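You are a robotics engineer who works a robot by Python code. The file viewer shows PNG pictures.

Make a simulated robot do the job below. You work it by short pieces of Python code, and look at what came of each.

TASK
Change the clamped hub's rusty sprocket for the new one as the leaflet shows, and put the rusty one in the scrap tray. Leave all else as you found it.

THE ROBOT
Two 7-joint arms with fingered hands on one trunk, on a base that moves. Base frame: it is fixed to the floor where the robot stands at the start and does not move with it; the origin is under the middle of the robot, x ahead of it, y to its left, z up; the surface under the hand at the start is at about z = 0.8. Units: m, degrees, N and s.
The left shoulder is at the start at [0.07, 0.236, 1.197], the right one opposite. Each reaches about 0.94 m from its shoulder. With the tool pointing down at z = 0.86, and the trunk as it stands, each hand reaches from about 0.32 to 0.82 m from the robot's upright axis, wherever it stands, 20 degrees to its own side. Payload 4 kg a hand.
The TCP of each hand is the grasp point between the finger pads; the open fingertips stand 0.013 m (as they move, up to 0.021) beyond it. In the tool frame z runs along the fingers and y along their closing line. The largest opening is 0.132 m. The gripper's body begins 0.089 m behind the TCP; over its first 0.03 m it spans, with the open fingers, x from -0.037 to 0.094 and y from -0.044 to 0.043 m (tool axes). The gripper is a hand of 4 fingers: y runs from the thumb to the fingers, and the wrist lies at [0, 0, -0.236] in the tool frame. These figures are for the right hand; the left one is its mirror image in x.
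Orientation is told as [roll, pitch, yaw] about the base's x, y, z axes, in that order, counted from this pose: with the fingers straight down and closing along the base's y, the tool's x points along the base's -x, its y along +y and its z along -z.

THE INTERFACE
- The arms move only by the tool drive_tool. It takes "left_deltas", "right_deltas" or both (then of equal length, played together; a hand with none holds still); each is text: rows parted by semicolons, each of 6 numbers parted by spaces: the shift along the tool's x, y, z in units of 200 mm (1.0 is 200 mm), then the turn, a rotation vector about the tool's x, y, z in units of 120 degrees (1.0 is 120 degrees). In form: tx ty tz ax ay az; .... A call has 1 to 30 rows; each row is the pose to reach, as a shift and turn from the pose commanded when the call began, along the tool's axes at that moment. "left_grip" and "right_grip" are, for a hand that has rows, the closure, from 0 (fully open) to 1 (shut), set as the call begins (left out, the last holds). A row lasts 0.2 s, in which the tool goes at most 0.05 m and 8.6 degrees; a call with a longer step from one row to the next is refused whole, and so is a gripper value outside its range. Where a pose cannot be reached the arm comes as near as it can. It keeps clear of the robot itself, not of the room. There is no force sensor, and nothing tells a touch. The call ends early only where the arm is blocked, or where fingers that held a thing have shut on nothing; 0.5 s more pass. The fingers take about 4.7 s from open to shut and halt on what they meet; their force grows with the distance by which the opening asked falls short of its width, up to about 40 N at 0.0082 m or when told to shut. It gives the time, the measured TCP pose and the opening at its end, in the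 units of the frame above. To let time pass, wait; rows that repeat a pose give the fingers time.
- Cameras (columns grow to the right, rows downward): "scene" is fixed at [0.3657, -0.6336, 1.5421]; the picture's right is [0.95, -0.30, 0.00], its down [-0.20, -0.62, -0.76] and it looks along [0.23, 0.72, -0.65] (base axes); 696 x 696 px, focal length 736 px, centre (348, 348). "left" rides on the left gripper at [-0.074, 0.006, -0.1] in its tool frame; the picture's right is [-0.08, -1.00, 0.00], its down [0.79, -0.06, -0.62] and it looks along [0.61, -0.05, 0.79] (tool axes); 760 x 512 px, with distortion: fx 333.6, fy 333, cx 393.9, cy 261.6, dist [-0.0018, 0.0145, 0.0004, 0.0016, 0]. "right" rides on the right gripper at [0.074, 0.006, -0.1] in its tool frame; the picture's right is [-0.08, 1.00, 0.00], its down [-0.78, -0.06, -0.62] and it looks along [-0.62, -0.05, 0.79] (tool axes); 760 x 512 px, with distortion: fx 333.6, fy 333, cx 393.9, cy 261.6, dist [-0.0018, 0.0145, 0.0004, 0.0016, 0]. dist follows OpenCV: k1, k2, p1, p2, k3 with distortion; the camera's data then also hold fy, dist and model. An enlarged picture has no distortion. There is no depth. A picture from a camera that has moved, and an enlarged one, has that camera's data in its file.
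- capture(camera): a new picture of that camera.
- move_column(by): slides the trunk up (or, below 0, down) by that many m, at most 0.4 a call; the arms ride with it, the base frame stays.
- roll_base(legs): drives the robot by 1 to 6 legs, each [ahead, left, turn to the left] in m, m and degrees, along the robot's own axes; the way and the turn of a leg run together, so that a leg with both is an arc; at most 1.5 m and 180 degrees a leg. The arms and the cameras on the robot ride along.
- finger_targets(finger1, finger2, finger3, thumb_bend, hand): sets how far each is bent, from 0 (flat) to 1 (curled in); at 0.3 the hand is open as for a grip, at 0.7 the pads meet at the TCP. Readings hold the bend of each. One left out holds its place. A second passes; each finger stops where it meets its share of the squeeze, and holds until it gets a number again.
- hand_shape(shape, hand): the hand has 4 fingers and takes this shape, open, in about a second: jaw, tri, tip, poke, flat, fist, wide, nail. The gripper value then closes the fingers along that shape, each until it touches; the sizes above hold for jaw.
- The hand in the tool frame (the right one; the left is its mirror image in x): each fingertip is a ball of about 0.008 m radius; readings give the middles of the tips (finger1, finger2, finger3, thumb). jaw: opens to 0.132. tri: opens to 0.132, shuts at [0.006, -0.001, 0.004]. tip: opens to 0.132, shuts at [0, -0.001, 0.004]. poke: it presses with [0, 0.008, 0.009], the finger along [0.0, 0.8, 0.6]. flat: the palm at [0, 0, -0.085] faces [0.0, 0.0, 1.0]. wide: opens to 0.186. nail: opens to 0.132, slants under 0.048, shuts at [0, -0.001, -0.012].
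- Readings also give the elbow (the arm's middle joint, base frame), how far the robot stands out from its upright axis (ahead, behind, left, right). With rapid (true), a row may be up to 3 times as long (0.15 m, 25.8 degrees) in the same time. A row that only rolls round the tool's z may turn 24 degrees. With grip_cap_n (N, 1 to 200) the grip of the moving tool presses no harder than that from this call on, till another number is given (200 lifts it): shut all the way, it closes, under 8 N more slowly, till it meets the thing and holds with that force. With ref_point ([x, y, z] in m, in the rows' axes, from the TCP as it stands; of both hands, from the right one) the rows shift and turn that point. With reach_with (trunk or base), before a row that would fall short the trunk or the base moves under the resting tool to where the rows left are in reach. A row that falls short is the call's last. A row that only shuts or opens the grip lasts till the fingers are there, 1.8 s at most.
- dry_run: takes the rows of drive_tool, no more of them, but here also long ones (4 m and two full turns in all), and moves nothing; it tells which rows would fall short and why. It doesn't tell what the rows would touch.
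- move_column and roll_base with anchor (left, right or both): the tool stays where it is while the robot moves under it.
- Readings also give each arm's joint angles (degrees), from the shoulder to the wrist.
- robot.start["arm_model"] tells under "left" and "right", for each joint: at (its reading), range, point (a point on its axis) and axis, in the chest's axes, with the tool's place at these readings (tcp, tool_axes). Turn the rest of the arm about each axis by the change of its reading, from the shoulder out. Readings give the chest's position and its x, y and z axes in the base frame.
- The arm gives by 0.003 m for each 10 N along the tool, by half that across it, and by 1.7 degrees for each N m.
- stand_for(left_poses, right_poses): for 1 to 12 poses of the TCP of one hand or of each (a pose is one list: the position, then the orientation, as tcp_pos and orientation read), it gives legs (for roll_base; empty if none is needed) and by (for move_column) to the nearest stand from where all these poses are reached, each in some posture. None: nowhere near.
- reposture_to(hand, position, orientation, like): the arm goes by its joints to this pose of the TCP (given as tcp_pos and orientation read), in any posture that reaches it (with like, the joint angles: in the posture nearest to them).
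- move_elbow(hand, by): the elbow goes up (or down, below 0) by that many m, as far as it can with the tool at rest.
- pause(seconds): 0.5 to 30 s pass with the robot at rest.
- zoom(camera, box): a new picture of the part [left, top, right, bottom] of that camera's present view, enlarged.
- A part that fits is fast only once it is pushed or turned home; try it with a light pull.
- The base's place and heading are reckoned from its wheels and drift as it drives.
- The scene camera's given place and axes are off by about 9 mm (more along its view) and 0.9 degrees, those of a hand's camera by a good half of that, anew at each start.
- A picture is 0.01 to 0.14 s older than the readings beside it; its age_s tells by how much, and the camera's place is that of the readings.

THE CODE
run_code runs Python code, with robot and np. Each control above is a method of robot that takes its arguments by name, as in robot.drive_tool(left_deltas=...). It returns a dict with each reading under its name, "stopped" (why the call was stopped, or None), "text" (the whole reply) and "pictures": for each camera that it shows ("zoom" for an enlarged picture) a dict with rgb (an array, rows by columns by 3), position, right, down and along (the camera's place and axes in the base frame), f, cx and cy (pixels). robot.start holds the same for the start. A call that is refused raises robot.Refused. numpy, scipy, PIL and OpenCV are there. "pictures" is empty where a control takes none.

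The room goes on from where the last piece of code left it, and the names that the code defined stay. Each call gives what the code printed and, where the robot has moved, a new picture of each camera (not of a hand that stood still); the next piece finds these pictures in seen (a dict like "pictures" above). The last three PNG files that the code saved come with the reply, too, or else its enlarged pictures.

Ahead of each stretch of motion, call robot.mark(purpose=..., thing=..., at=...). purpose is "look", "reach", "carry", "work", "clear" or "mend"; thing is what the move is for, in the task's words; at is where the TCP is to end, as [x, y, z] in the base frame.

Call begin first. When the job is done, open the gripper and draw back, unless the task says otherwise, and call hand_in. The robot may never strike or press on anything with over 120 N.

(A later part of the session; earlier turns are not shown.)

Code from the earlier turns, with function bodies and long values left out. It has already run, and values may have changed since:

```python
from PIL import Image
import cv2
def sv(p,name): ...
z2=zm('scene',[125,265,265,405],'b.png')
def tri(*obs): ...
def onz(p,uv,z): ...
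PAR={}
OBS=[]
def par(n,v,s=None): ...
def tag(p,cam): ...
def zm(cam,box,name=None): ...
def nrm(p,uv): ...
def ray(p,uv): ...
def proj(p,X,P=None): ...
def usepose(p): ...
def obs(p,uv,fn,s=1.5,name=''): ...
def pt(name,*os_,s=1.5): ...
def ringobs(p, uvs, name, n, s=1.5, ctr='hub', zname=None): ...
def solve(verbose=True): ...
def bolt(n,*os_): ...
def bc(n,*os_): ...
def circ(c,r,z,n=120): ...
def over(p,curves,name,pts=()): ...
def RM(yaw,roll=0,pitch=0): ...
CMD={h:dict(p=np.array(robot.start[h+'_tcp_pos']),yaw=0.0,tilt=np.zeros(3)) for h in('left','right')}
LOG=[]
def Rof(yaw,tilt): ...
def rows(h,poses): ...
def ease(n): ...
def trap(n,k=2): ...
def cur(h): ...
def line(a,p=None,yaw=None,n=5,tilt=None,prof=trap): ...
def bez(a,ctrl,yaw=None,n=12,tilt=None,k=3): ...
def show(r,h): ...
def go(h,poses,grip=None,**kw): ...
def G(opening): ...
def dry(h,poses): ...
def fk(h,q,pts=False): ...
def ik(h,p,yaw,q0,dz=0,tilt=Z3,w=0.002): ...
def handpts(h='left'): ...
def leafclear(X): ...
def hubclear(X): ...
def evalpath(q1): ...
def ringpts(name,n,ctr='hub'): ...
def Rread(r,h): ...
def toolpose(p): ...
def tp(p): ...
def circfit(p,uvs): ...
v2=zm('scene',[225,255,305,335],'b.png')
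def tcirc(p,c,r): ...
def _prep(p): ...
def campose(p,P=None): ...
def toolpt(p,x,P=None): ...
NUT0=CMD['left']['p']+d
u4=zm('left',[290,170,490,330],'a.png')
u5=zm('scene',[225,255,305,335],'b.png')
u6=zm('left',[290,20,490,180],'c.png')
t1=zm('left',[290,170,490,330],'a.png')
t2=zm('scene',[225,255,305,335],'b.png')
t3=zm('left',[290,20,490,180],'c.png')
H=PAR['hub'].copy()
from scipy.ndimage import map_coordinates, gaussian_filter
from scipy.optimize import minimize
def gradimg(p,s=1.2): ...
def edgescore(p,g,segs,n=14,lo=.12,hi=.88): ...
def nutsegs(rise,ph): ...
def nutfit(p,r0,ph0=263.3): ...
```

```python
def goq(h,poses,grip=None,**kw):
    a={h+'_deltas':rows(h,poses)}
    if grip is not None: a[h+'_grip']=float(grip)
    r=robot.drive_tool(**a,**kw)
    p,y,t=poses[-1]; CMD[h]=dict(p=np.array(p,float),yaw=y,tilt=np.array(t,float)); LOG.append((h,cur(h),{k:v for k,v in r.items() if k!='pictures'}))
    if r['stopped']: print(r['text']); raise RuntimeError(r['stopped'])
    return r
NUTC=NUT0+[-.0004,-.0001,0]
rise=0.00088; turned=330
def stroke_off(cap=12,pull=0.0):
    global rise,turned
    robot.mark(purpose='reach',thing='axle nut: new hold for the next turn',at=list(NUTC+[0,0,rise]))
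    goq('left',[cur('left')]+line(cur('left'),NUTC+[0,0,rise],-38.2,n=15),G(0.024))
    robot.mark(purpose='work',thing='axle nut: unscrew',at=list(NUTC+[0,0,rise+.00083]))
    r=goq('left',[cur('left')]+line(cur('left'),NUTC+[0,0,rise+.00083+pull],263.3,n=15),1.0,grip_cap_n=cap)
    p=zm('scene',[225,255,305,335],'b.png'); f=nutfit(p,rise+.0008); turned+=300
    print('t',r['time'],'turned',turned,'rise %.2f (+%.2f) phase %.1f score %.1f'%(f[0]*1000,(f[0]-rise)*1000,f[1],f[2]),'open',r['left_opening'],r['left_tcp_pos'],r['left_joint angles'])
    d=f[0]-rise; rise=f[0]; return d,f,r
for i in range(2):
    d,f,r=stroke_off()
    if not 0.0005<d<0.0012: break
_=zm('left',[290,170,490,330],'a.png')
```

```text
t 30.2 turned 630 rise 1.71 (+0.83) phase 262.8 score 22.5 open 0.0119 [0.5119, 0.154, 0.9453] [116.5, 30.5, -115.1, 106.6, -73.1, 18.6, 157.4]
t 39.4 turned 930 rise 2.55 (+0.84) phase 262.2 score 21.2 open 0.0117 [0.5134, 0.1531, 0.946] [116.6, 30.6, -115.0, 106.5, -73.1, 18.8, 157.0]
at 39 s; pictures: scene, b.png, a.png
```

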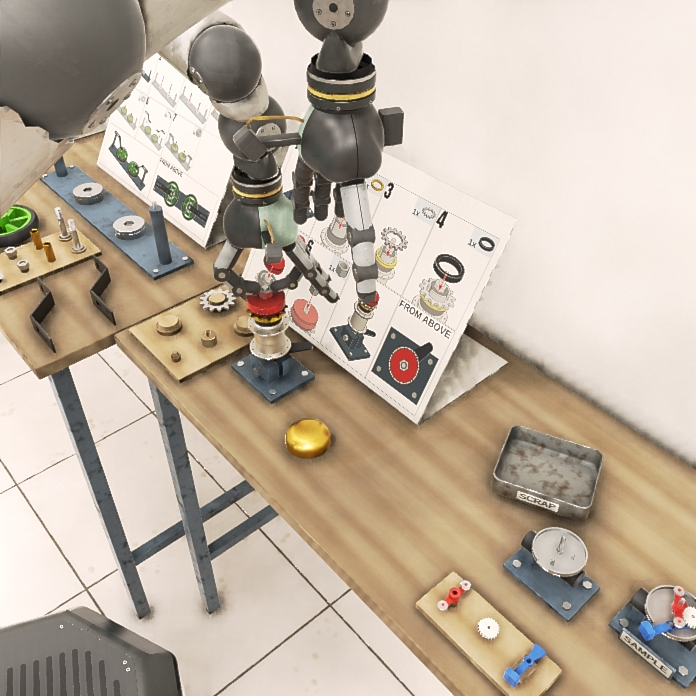

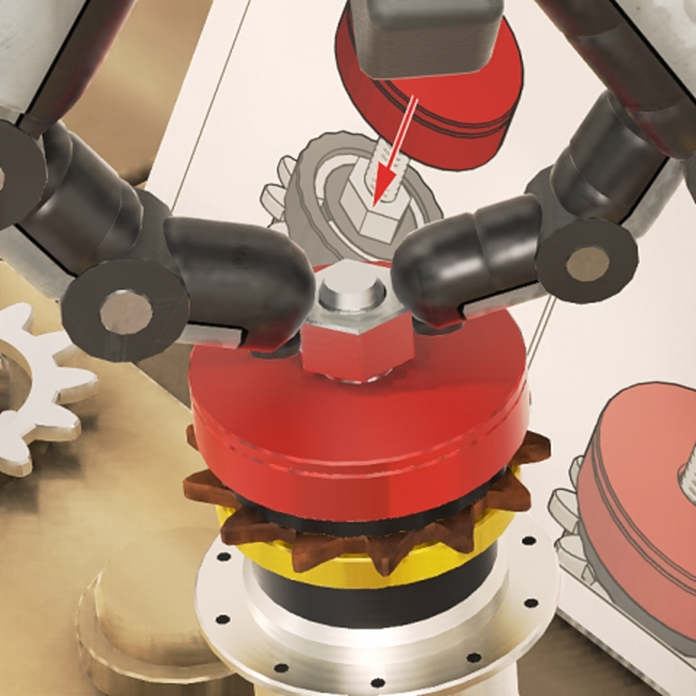

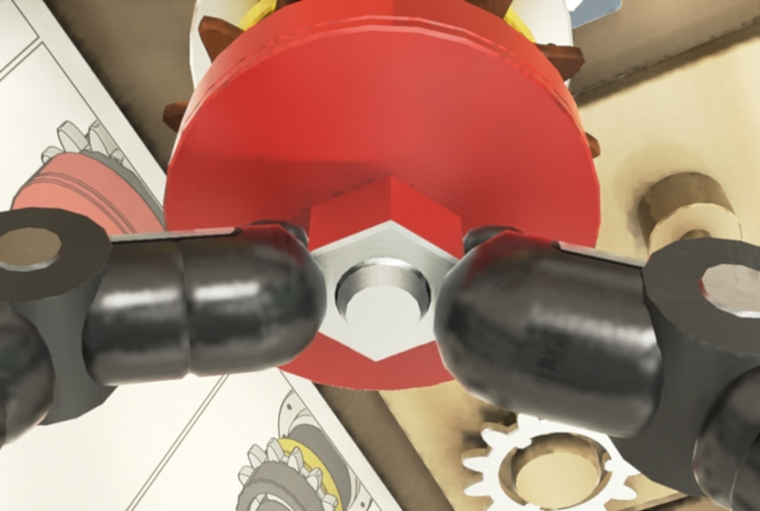

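```python
for i in range(7):
    d,f,r=stroke_off(pull=0.0008)
    if not 0.0006<d<0.0011 or abs(f[1]-262.3)>4: break
_=zm('left',[290,170,490,330],'a.png')
```

```text
t 48.4 turned 1230 rise 2.90 (+0.35) phase 263.8 score 20.8 open 0.0112 [0.5136, 0.1519, 0.9482] [116.3, 30.8, -114.4, 106.5, -73.6, 18.6, 157.3]
at 48 s; pictures: scene, b.png, a.png
```

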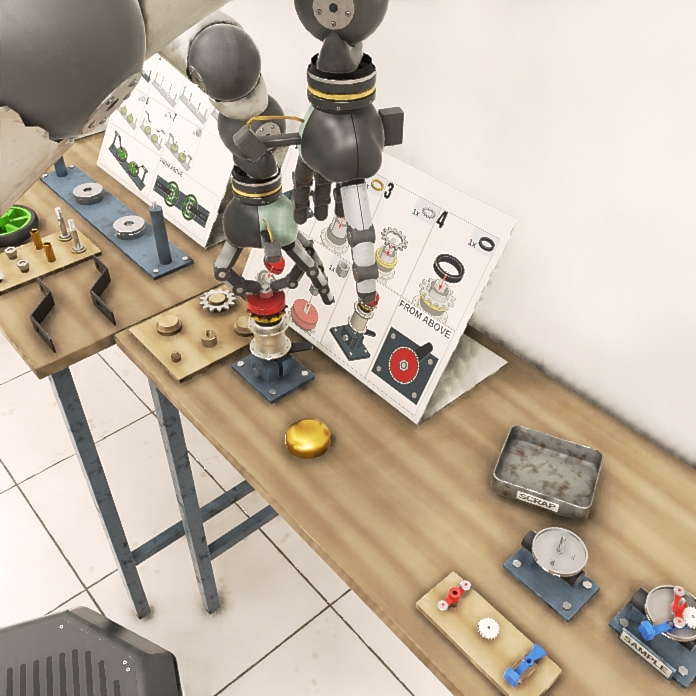

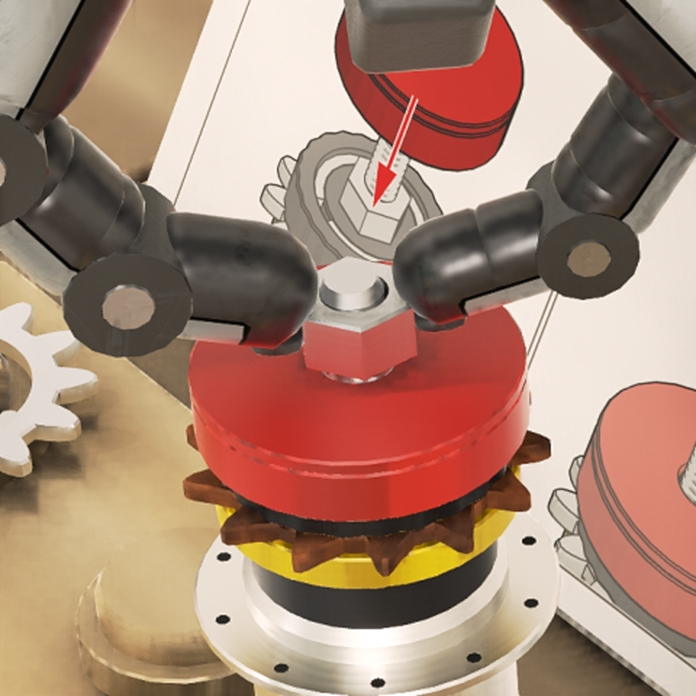

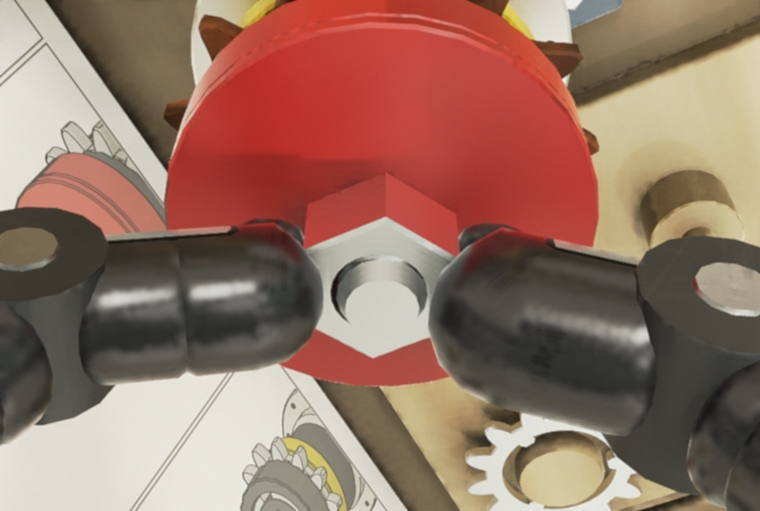

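```python
p=CMD['left']['p']+[0,0,.003]
robot.mark(purpose='work',thing='axle nut: lift off the axle',at=list(p))
r=go('left',line(cur('left'),p,n=3))
pz=zm('scene',[225,255,305,335],'b.png'); print(nutfit(pz,rise+.0015)); s1=zm('left',[290,170,490,330],'a.png'); print(tp(s1))
```

```text
left t 49.0 stop None cmd [0.5127 0.1533 0.9495] 263.3 tcp [0.5128, 0.1524, 0.9485] [-0.2, -0.2, -96.6] open 0.0108
   tips [[-0.0234, 0.0805, 0.0033], [-0.0004, 0.013, -0.0105], [0.0233, 0.0792, 0.0034], [-0.0001, -0.0158, -0.0121]] bend [0.25, 0.72, 0.26, 0.56] q [116.5, 30.8, -114.3, 106.6, -73.8, 18.8, 157.0]
(np.float64(0.003547214035987855), np.float64(262.99765615463264), np.float64(15.251288324648415))
(array([0.5118, 0.1542, 0.9483]), array([ -0.25,  -0.11, -96.64]))
at 49 s; pictures: scene, b.png, a.png
```

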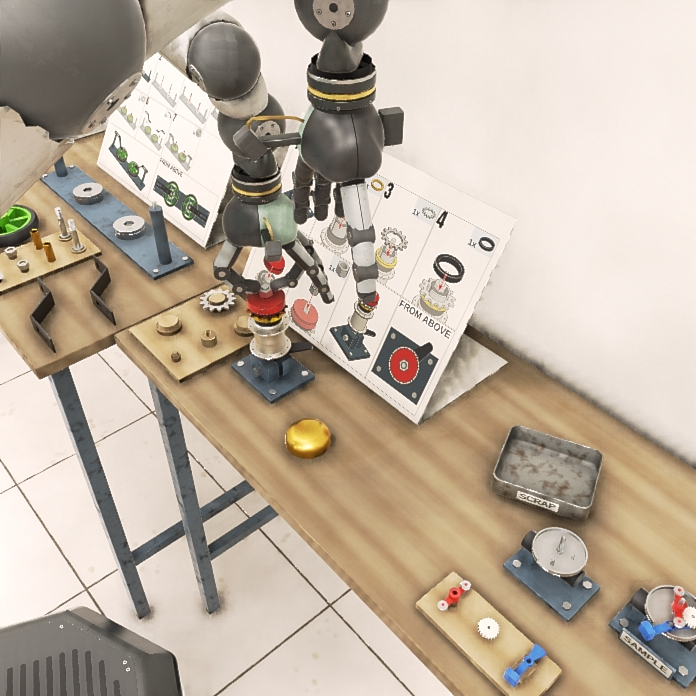

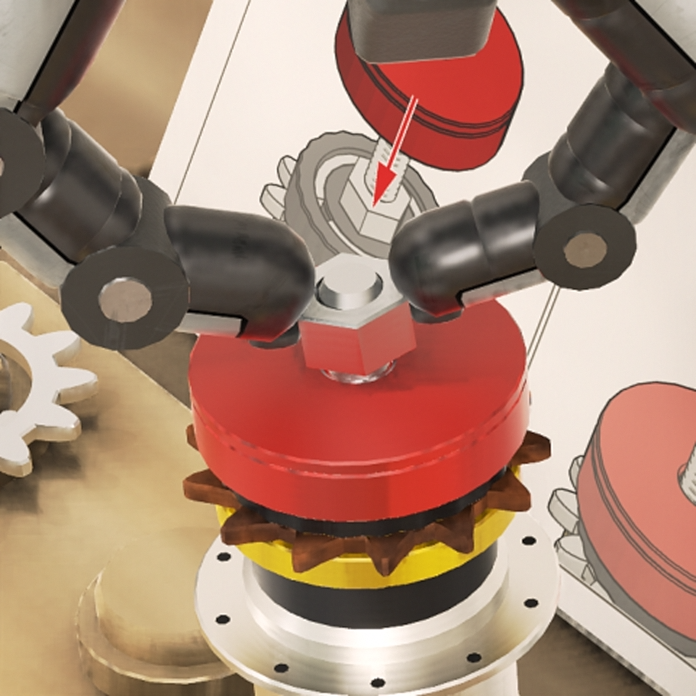

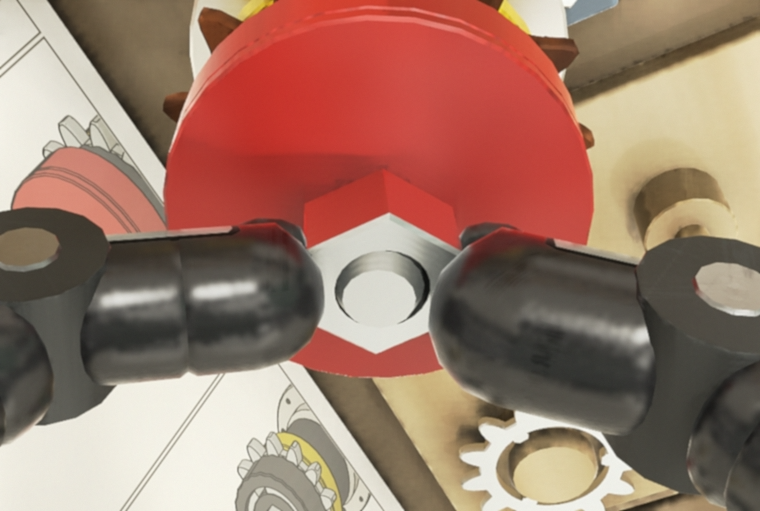

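```python
p=CMD['left']['p']+[0.0005,-0.0002,.002]
robot.mark(purpose='work',thing='axle nut: lift off the axle',at=list(p))
r=go('left',line(cur('left'),p,274,n=4))
pz=zm('scene',[225,255,305,335],'b.png'); print(nutfit(pz,rise+.003,273)); s1=zm('left',[290,170,490,330],'a.png'); print(tp(s1))
```

```text
left t 50.2 stop None cmd [0.5132 0.1531 0.9515] 274.0 tcp [0.5123, 0.1522, 0.9515] [-0.3, 0.2, -86.1] open 0.0105
   tips [[-0.0234, 0.0805, 0.0033], [-0.0004, 0.013, -0.0105], [0.0233, 0.0792, 0.0034], [-0.0001, -0.0158, -0.0121]] bend [0.25, 0.72, 0.26, 0.56] q [118.2, 30.0, -116.2, 106.6, -72.4, 20.0, 168.0]
(np.float64(0.00536408408164978), np.float64(273.9733176231384), np.float64(15.676126369103288))
(array([0.5127, 0.1525, 0.9509]), array([ -0.27,   0.1 , -86.04]))
at 50 s; pictures: scene, left, b.png, a.png
```

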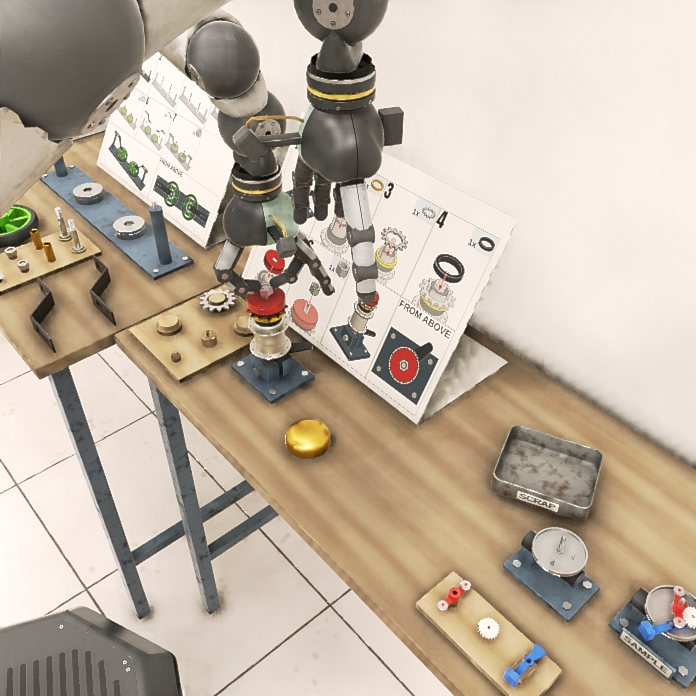

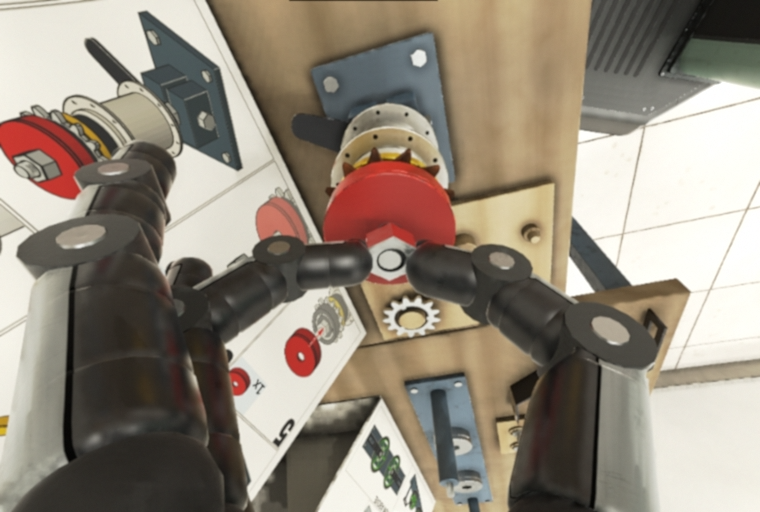

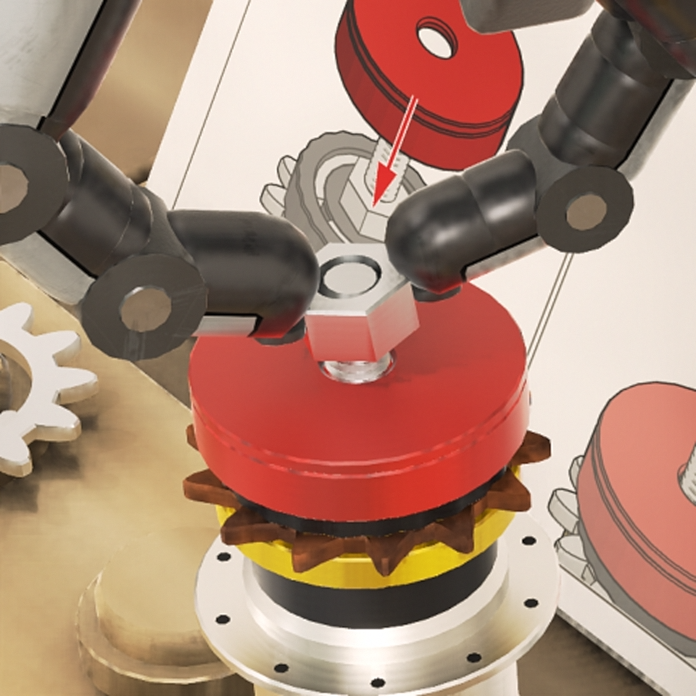

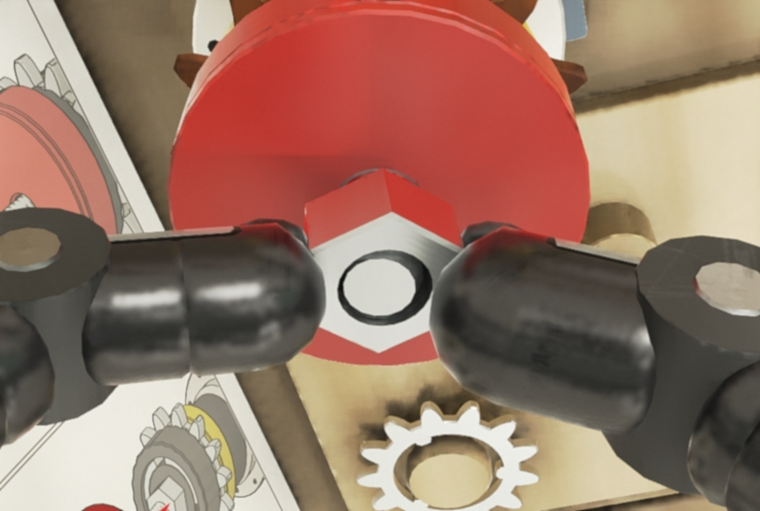

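```python
p=CMD['left']['p']+[0.0002,0,.016]
robot.mark(purpose='carry',thing='axle nut',at=list(p))
r=go('left',line(cur('left'),p,233,n=9))
s2=zm('scene',[225,240,305,320],'b.png'); s1=zm('left',[290,170,490,330],'a.png'); s3=zm('right',[620,0,760,95],'c.png'); print(tp(s1))
```

```text
left t 52.3 stop None cmd [0.5134 0.1531 0.9675] 233.0 tcp [0.5133, 0.1514, 0.9685] [-0.2, -0.1, -126.9] open 0.0102
   tips [[-0.0234, 0.0805, 0.0033], [-0.0004, 0.013, -0.0105], [0.0233, 0.0792, 0.0034], [-0.0004, -0.0159, -0.0117]] bend [0.25, 0.72, 0.26, 0.56] q [123.1, 28.7, -120.2, 107.0, -69.1, 23.6, 128.1]
(array([0.5127, 0.1526, 0.9674]), array([  -0.17,    0.01, -126.84]))
at 52 s; pictures: scene, left, b.png, a.png, c.png
```

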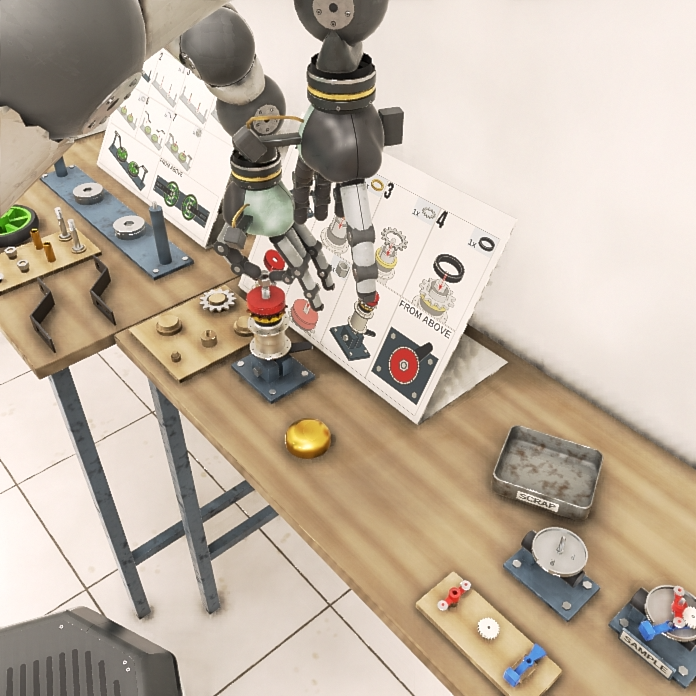

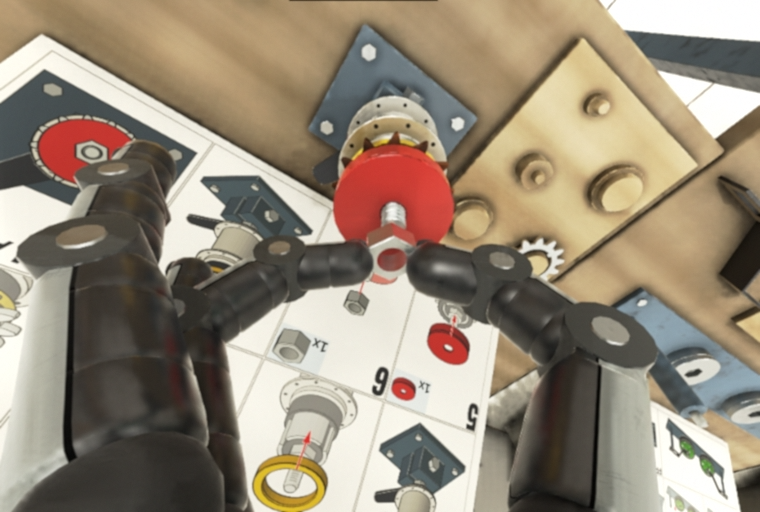

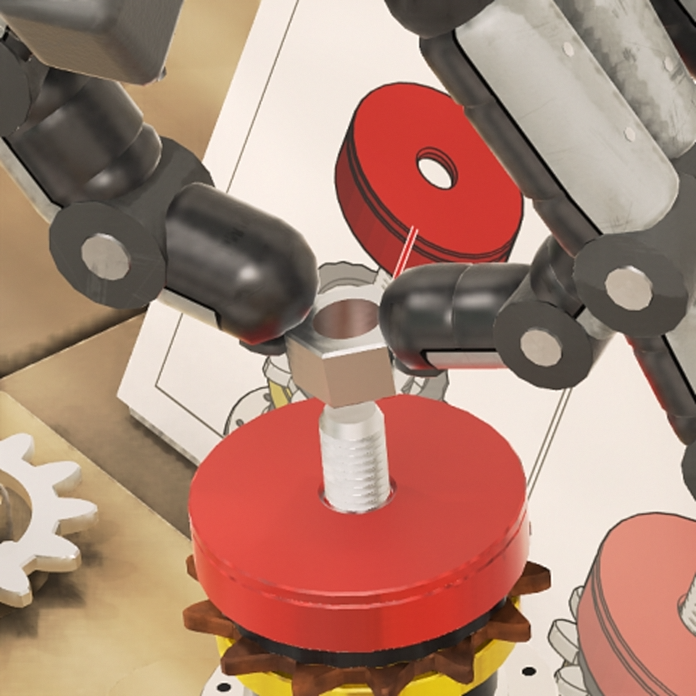

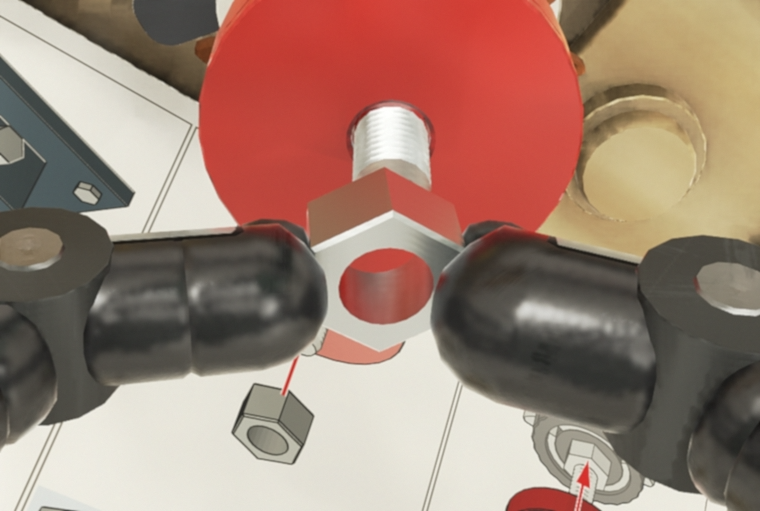

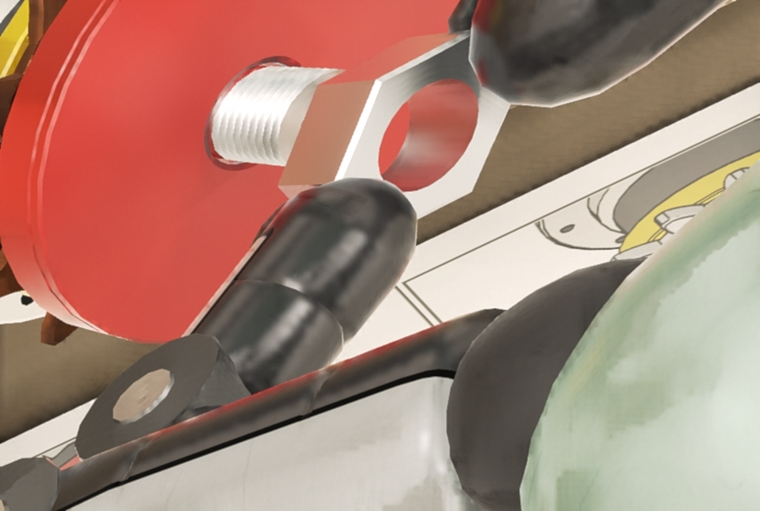

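```python
s4=zm('left',[230,290,510,512]); Image.fromarray(s4['rgb'][::-1,::-1]).save('a.png')
s5=zm('left',[490,60,680,230],'b.png'); s6=zm('left',[290,20,490,180],'c.png')
def hexpts(x,idx,r=.0098,h=.009):
    R=cv2.Rodrigues(np.array(x[3:6],float))[0]
    return np.array([R@[r*np.cos(np.radians(a)),r*np.sin(np.radians(a)),-h*t]+x[:3] for a,t in idx])
x0=np.array([0,0,0.001,0,0,0.])
idx=[(a,t) for t in(1,0) for a in range(0,360,60)]
for p in(s1,s2,s3): print(p['cam'],[(i,tuple(q)) for i,q in zip(idx,proj(p,toolpt(s1,hexpts(x0,idx))).round(0).tolist())])
```

```text
left [((0, 1), (369.0, 353.0)), ((60, 1), (298.0, 316.0)), ((120, 1), (300.0, 246.0)), ((180, 1), (381.0, 213.0)), ((240, 1), (455.0, 256.0)), ((300, 1), (446.0, 325.0)), ((0, 0), (370.0, 305.0)), ((60, 0), (303.0, 269.0)), ((120, 0), (305.0, 201.0)), ((180, 0), (382.0, 169.0)), ((240, 0), (451.0, 210.0)), ((300, 0), (442.0, 278.0))]
scene [((0, 1), (376.0, 285.0)), ((60, 1), (415.0, 313.0)), ((120, 1), (389.0, 349.0)), ((180, 1), (324.0, 357.0)), ((240, 1), (285.0, 328.0)), ((300, 1), (311.0, 292.0)), ((0, 0), (379.0, 333.0)), ((60, 0), (418.0, 362.0)), ((120, 0), (393.0, 398.0)), ((180, 0), (328.0, 405.0)), ((240, 0), (290.0, 376.0)), ((300, 0), (316.0, 340.0))]
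right [((0, 1), (464.0, 195.0)), ((60, 1), (369.0, 241.0)), ((120, 1), (321.0, 187.0)), ((180, 1), (369.0, 83.0)), ((240, 1), (469.0, 33.0)), ((300, 1), (516.0, 92.0)), ((0, 0), (410.0, 188.0)), ((60, 0), (319.0, 233.0)), ((120, 0), (273.0, 181.0)), ((180, 0), (317.0, 81.0)), ((240, 0), (413.0, 32.0)), ((300, 0), (459.0, 88.0))]
at 52 s; pictures: a.png, b.png, c.png
```

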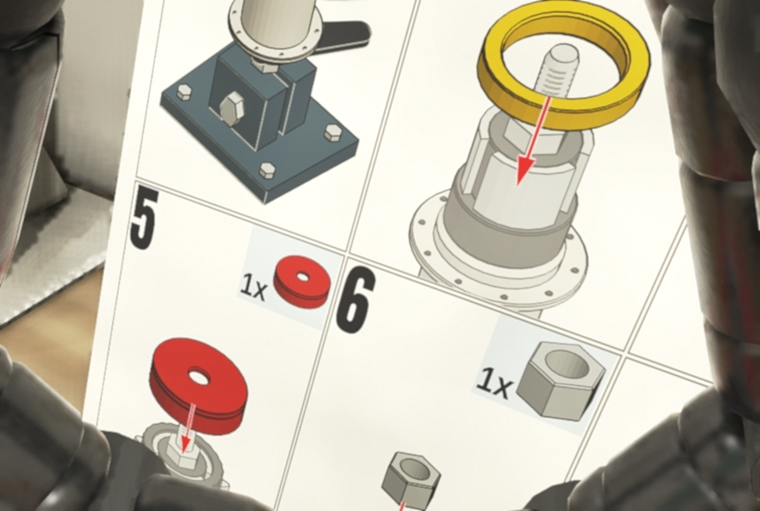

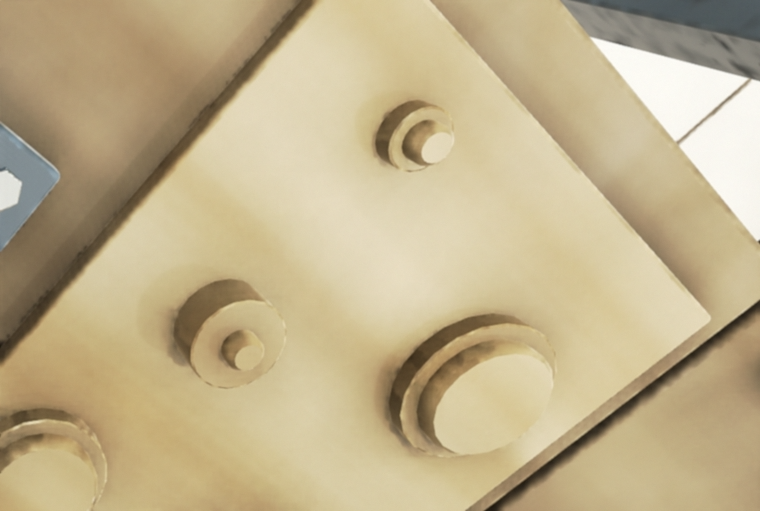

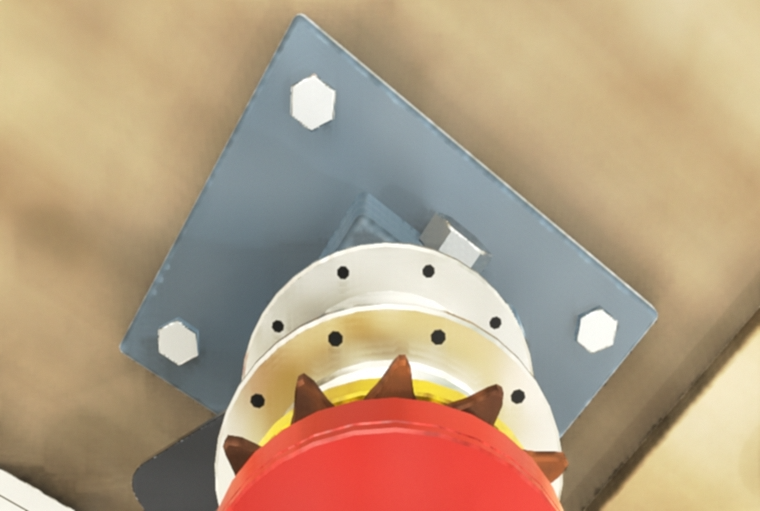

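```python
bolt('bNR',(s6,(312,102)));bolt('bFR',(s6,(178,343)));bolt('bNL',(s6,(596,332)))
ringobs(s6,[(257,401),(335,338),(438,337),(517,397)],'upf',10,1.2)
ringobs(s6,[(278,326),(343,272),(428,271),(495,322)],'lof',10,1.2)
pt('pegN',(s5,(436,149)));pt('pegC',(s5,(249,357)));pt('pegA',(s5,(493,404)));bc('c1',(s5,(711,319)))
par('nutH',x0,[.005]*3+[.3]*3)
def nutobs(p,ph,name,d,s=2): obs(p,list(d.values()),lambda P,ix=list(d.keys()):toolpt(ph,hexpts(P[name],ix),P),s,name)
nutobs(s1,s1,'nutH',{(0,1):(381,351),(180,1):(392,210),(180,0):(385,167),(120,0):(307,203),(240,0):(456,205),(120,1):(310,246),(240,1):(464,249)})
nutobs(s2,s1,'nutH',{(180,1):(323,357),(120,1):(386,345),(240,1):(284,333),(180,0):(332,407),(120,0):(395,395),(240,0):(293,382)})
nutobs(s3,s1,'nutH',{(0,1):(471,193),(180,1):(377,80),(180,0):(317,84),(120,0):(279,188)})
def edgeobs(p,uvs,fn,s=1.5,name=''):
    # points on a level circle; fn(P)->(x,y,z,r)
    usepose(p); n=np.c_[nrm(p,uvs),np.ones(len(uvs))]
    def f(P):
        x,y,z,r_=fn(P); o,R=campose(p,P); D=n@R.T; t=(z-o[2])/D[:,2]; Q=o+D*t[:,None]
        return (np.hypot(Q[:,0]-x,Q[:,1]-y)-r_)/t*p['f']/s
    OBS.append((name+':'+p['cam'],f))
def shoulder(peg,r0,z0,*os_):
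    par(peg+'_sh',[z0,r0])
    for p,u in os_: edgeobs(p,u,lambda P:np.r_[P[peg][:2],P[peg+'_sh']],2,peg+'_sh')
shoulder('pegN',.007,.816,(s5,[(388,150),(398,124),(422,112),(409,171)]),(z2,[(229,452),(254,470),(278,450)]))
shoulder('pegC',.012,.824,(s5,[(190,352),(205,316),(245,300),(286,333),(229,388)]),(z2,[(376,350),(417,375),(457,346)]))
shoulder('pegA',.019,.816,(s5,[(400,413),(430,354),(502,323),(555,370),(440,456)]),(z2,[(154,303),(215,336),(284,290)]))
solve(False)
for n in('hub','nutB','nutH','pegN','pegN_sh','pegC','pegC_sh','pegA','pegA_sh','pegB','pegS','zboard','cam_left',s1['pid']): print(n,PAR[n])
print(np.degrees(PAR['nutH'][3:]));print([(n,round(float(np.sqrt(np.mean(f(PAR)**2))),1)) for n,f in OBS[-18:]])
over(s5,[circ(PAR['pegN'],.0042,PAR['pegN_sh'][0]),circ(PAR['pegN'],.003,PAR['pegN'][2]),circ(PAR['pegC'],.0045,PAR['pegC_sh'][0]),circ(PAR['pegC'],.003,PAR['pegC'][2]),circ(PAR['pegA'],.0155,PAR['pegA_sh'][0]),circ(PAR['pegA'],.014,PAR['pegA'][2])],'a.png')
```

```text
hub [0.5117 0.1536]
nutB [0.0098 0.9432 0.9186]
nutH [-0.0001 -0.0003  0.0014 -0.0882  0.0076 -0.0012]
pegN [0.3814 0.2187 0.8237]
pegN_sh [0.8156 0.007 ]
pegC [0.4351 0.2411 0.8316]
pegC_sh [0.8241 0.0122]
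pegA [0.3822 0.2944 0.8245]
pegA_sh [0.8168 0.0199]
pegB [0.4966 0.2556 0.8238]
pegS [0.4653 0.3293 0.8244]
zboard [0.8088]
cam_left [ 0.0054  0.0064  0.0021  0.0014  0.0032 -0.0001]
pose_left_0.4734_0.0896_1.0674_0.3284_0.5212_-0.7877 [ 0.     -0.0012  0.004   0.0005  0.0002 -0.0003]
[-5.0547  0.437  -0.0661]
[('bNR:left', 0.5), ('bFR:left', 0.0), ('bNL:left', 0.4), ('upf:left', 0.3), ('lof:left', 0.2), ('pegN:left', 0.6), ('pegC:left', 1.0), ('pegA:left', 0.7), ('c1:left', 0.1), ('nutH:left', 0.5), ('nutH:scene', 0.3), ('nutH:right', 0.6), ('pegN_sh:left', 1.0), ('pegN_sh:scene', 0.7), ('pegC_sh:left', 0.6), ('pegC_sh:scene', 0.5), ('pegA_sh:left', 0.6), ('pegA_sh:scene', 0.7)]
at 52 s; pictures: a.png
```

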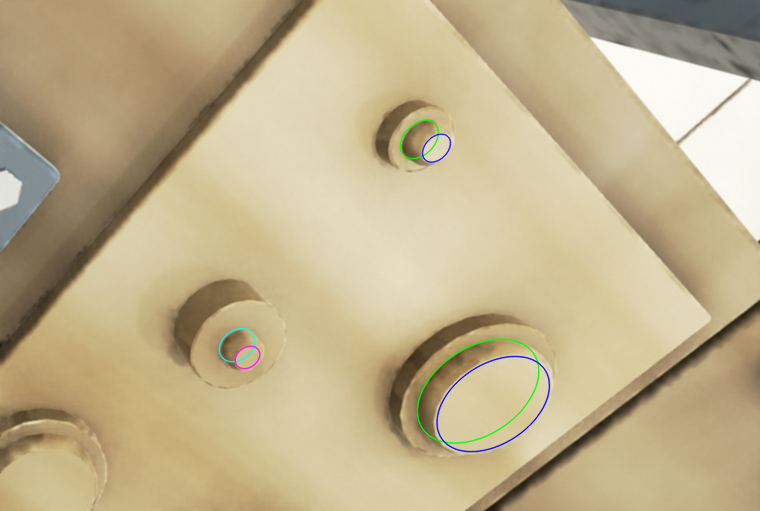

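```python
H=PAR['hub'].copy()
def clear(poses,pts):
    return np.array([hubclear(np.array(pts)@Rof(y,t).T+p).min() for p,y,t in poses]).round(3)
OFF=np.array([0.0005,0.0003,0.0004])
tg=np.r_[PAR['pegN'][:2],0.830]+OFF
path=bez(cur('left'),[[.505,.158,1.02],[.38,.219,1.04],[tg[0],tg[1],.96],tg],207,n=15)
print(clear(path,[[-.023,.08,.012],[.023,.08,.012],[0,0,.002],[0,.045,-.005]]))
robot.mark(purpose='carry',thing='axle nut',at=list(tg-[0,0,.012]))
r=go('left',path)
n1=zm('left',[290,160,490,320],'a.png'); n2=zm('scene',[140,310,220,390],'b.png'); print(tp(n1))
print(proj(n1,np.array([PAR['pegN'],np.r_[PAR['pegN'][:2],.816]])))
```

```text
[0.012 0.02  0.03  0.038 0.036 0.037 0.032 0.021 0.016 0.027 0.035 0.039 0.041 0.043 0.043]
left t 55.7 stop None cmd [0.3819 0.219  0.8304] 207.0 tcp [0.3825, 0.219, 0.83] [-0.1, -0.4, -152.8] open 0.0102
   tips [[-0.0234, 0.0805, 0.0033], [-0.0004, 0.013, -0.0105], [0.0233, 0.0785, 0.0041], [0.0, -0.0151, -0.0124]] bend [0.25, 0.72, 0.26, 0.56] q [109.2, 45.7, -125.4, 131.8, -65.3, -3.6, 108.3]
(array([0.3821, 0.2188, 0.8294]), array([  -0.22,   -0.36, -152.81]))
[[378.8588 245.7943]
 [378.8766 212.6852]]
at 56 s; pictures: scene, left, a.png, b.png
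```

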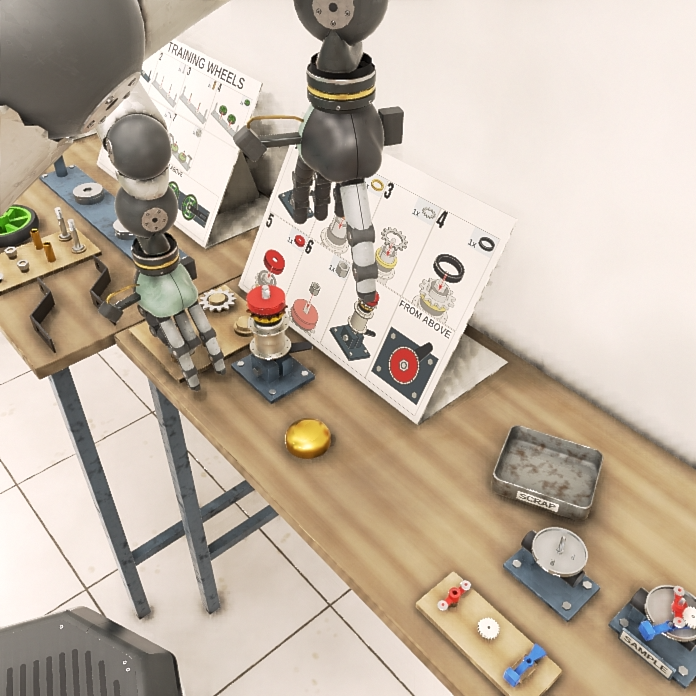

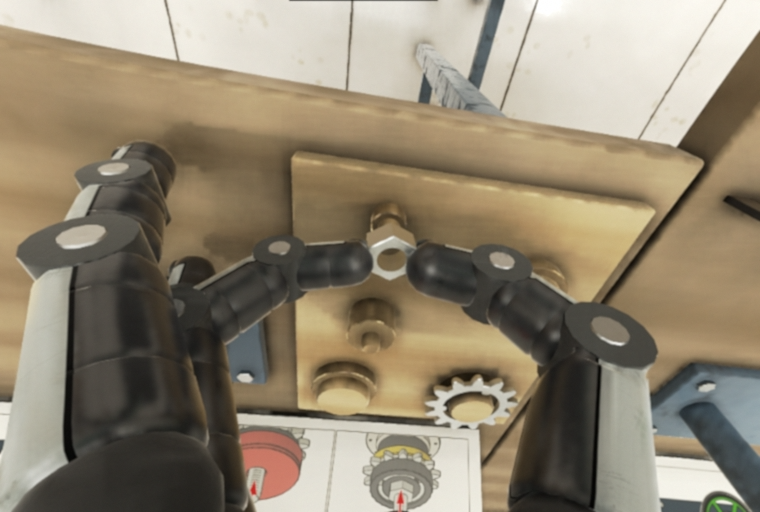

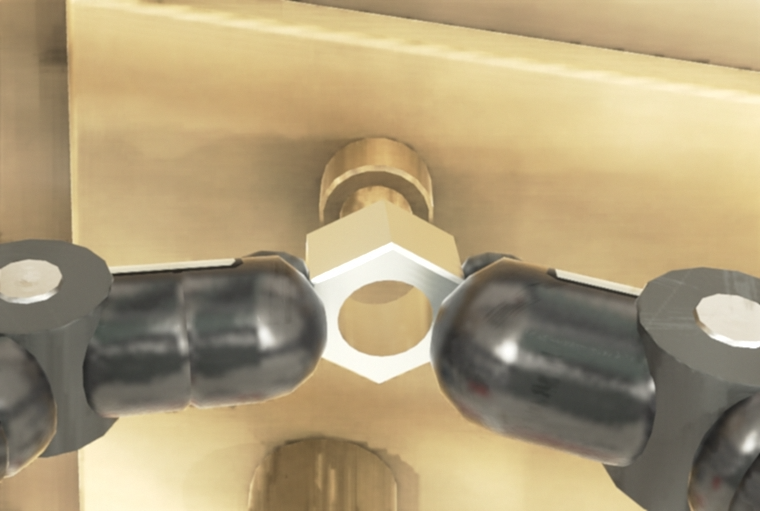

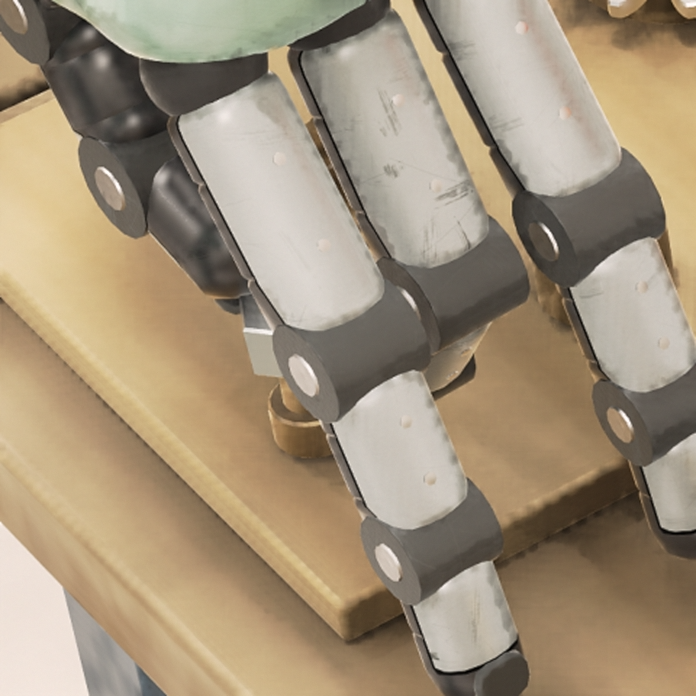

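```python
n3=zm('left',[290,285,530,440],'a.png'); n4=zm('left',[415,365,525,440],'b.png')
shoulder('pegN',0,0,(n1,[(321,212),(330,185),(377,166),(422,187),(435,214)]),(n2,[(268,402),(298,425)]))
par('nutH2',PAR['nutH'].copy(),[.0004]*3+[.03]*3)
nutobs(n1,n1,'nutH2',{(0,1):(380,383),(180,1):(391,242),(180,0):(383,199),(120,0):(306,235),(240,0):(455,237),(120,1):(309,279),(240,1):(463,280)})
nutobs(n2,n1,'nutH2',{(180,1):(243,329),(180,0):(254,374)})
solve(False)
print(PAR['pegN'],PAR['pegN_sh'],PAR['nutH2'],PAR[n1['pid']]); print('nut bottom',toolpt(n1,PAR['nutH2'][:3]))
print([(n,round(float(np.sqrt(np.mean(f(PAR)**2))),1)) for n,f in OBS[-4:]])
print(proj(n3,np.array([PAR['pegC'],PAR['pegB'],PAR['pegS']])))
```

```text
[0.3815 0.2186 0.8237] [0.8164 0.0072] [-0.0001 -0.0002  0.0013 -0.0833  0.0115 -0.0108] [-0.0001  0.     -0.0003 -0.0001  0.      0.0001]
nut bottom [0.3818 0.219  0.8281]
[('pegN_sh:left', 0.6), ('pegN_sh:scene', 0.7), ('nutH2:left', 0.4), ('nutH2:scene', 0.5)]
[[255.777  211.3486]
 [165.3683 380.3314]
 [574.9161 413.0486]]
at 56 s; pictures: a.png, b.png
```

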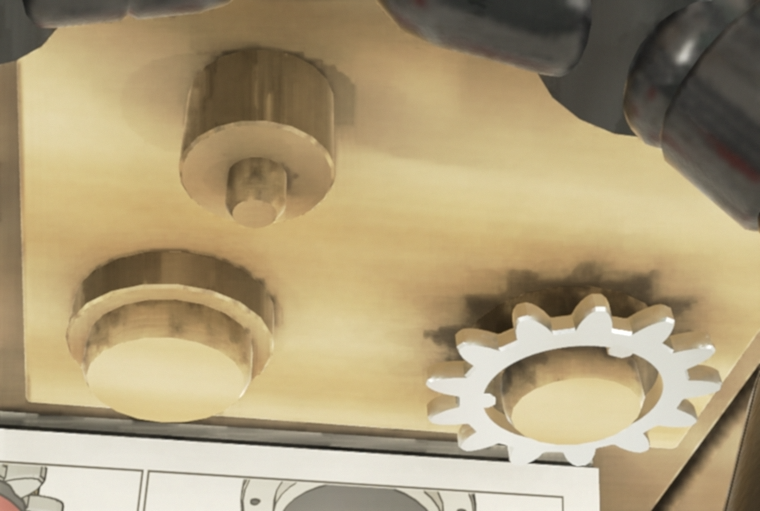

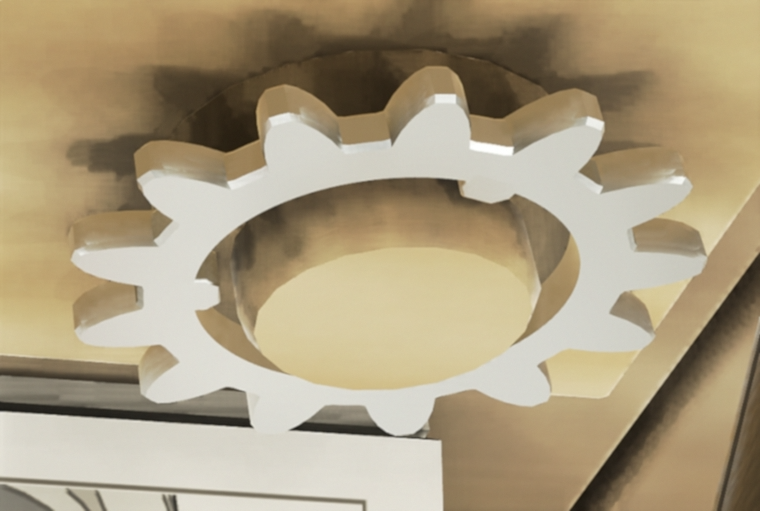

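```python
pt('pegC',(n3,(255,214)));pt('pegB',(n3,(167,379)),s=2);pt('pegS',(n4,(391,319)),s=4)
shoulder('pegC',0,0,(n3,[(180,170),(205,134),(260,121),(315,141),(335,176),(290,218)]))
shoulder('pegB',.02,.8165,(n3,[(67,335),(95,298),(168,283),(245,306),(273,345)]))
NUTPEG=CMD['left']['p']+[-.0002,-.0004,-.0113]
robot.mark(purpose='carry',thing='axle nut',at=list(NUTPEG))
r=go('left',line(cur('left'),NUTPEG,n=5))
n5=zm('left',[290,160,490,320],'a.png'); print(tp(n5))
assert abs(tp(n5)[0][2]-NUTPEG[2])<0.0018
robot.mark(purpose='clear',thing='axle nut',at=list(NUTPEG+[0,0,.06]))
r=go('left',[cur('left')]+line(cur('left'),NUTPEG+[0,0,.06],n=5),G(0.026))
n6=zm('scene',[140,310,220,390],'b.png'); n7=zm('left',[330,100,450,200],'c.png')
```

```text
left t 57.0 stop None cmd [0.3817 0.2186 0.8191] 207.0 tcp [0.3816, 0.2189, 0.8196] [-0.1, -0.2, -152.8] open 0.0109
   tips [[-0.0234, 0.0805, 0.0033], [0.0002, 0.0142, -0.0101], [0.0233, 0.0785, 0.0041], [0.0007, -0.0145, -0.0125]] bend [0.25, 0.72, 0.26, 0.57] q [107.6, 45.5, -125.8, 131.2, -64.6, -5.1, 107.8]
(array([0.3805, 0.2179, 0.8182]), array([  -0.06,   -0.22, -152.81]))
left t 59.8 stop None cmd [0.3817 0.2186 0.8791] 207.0 tcp [0.3829, 0.2189, 0.8789] [0.0, -0.2, -152.8] open 0.0262
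   tips [[-0.0226, 0.1012, -0.011], [0.0005, 0.0212, -0.011], [0.0233, 0.1019, -0.0115], [0.0003, -0.0232, -0.0128]] bend [0.01, 0.68, 0.01, 0.51] q [115.8, 47.4, -122.1, 135.0, -69.1, 3.7, 110.6]
at 60 s; pictures: scene, left, a.png, b.png, c.png
```

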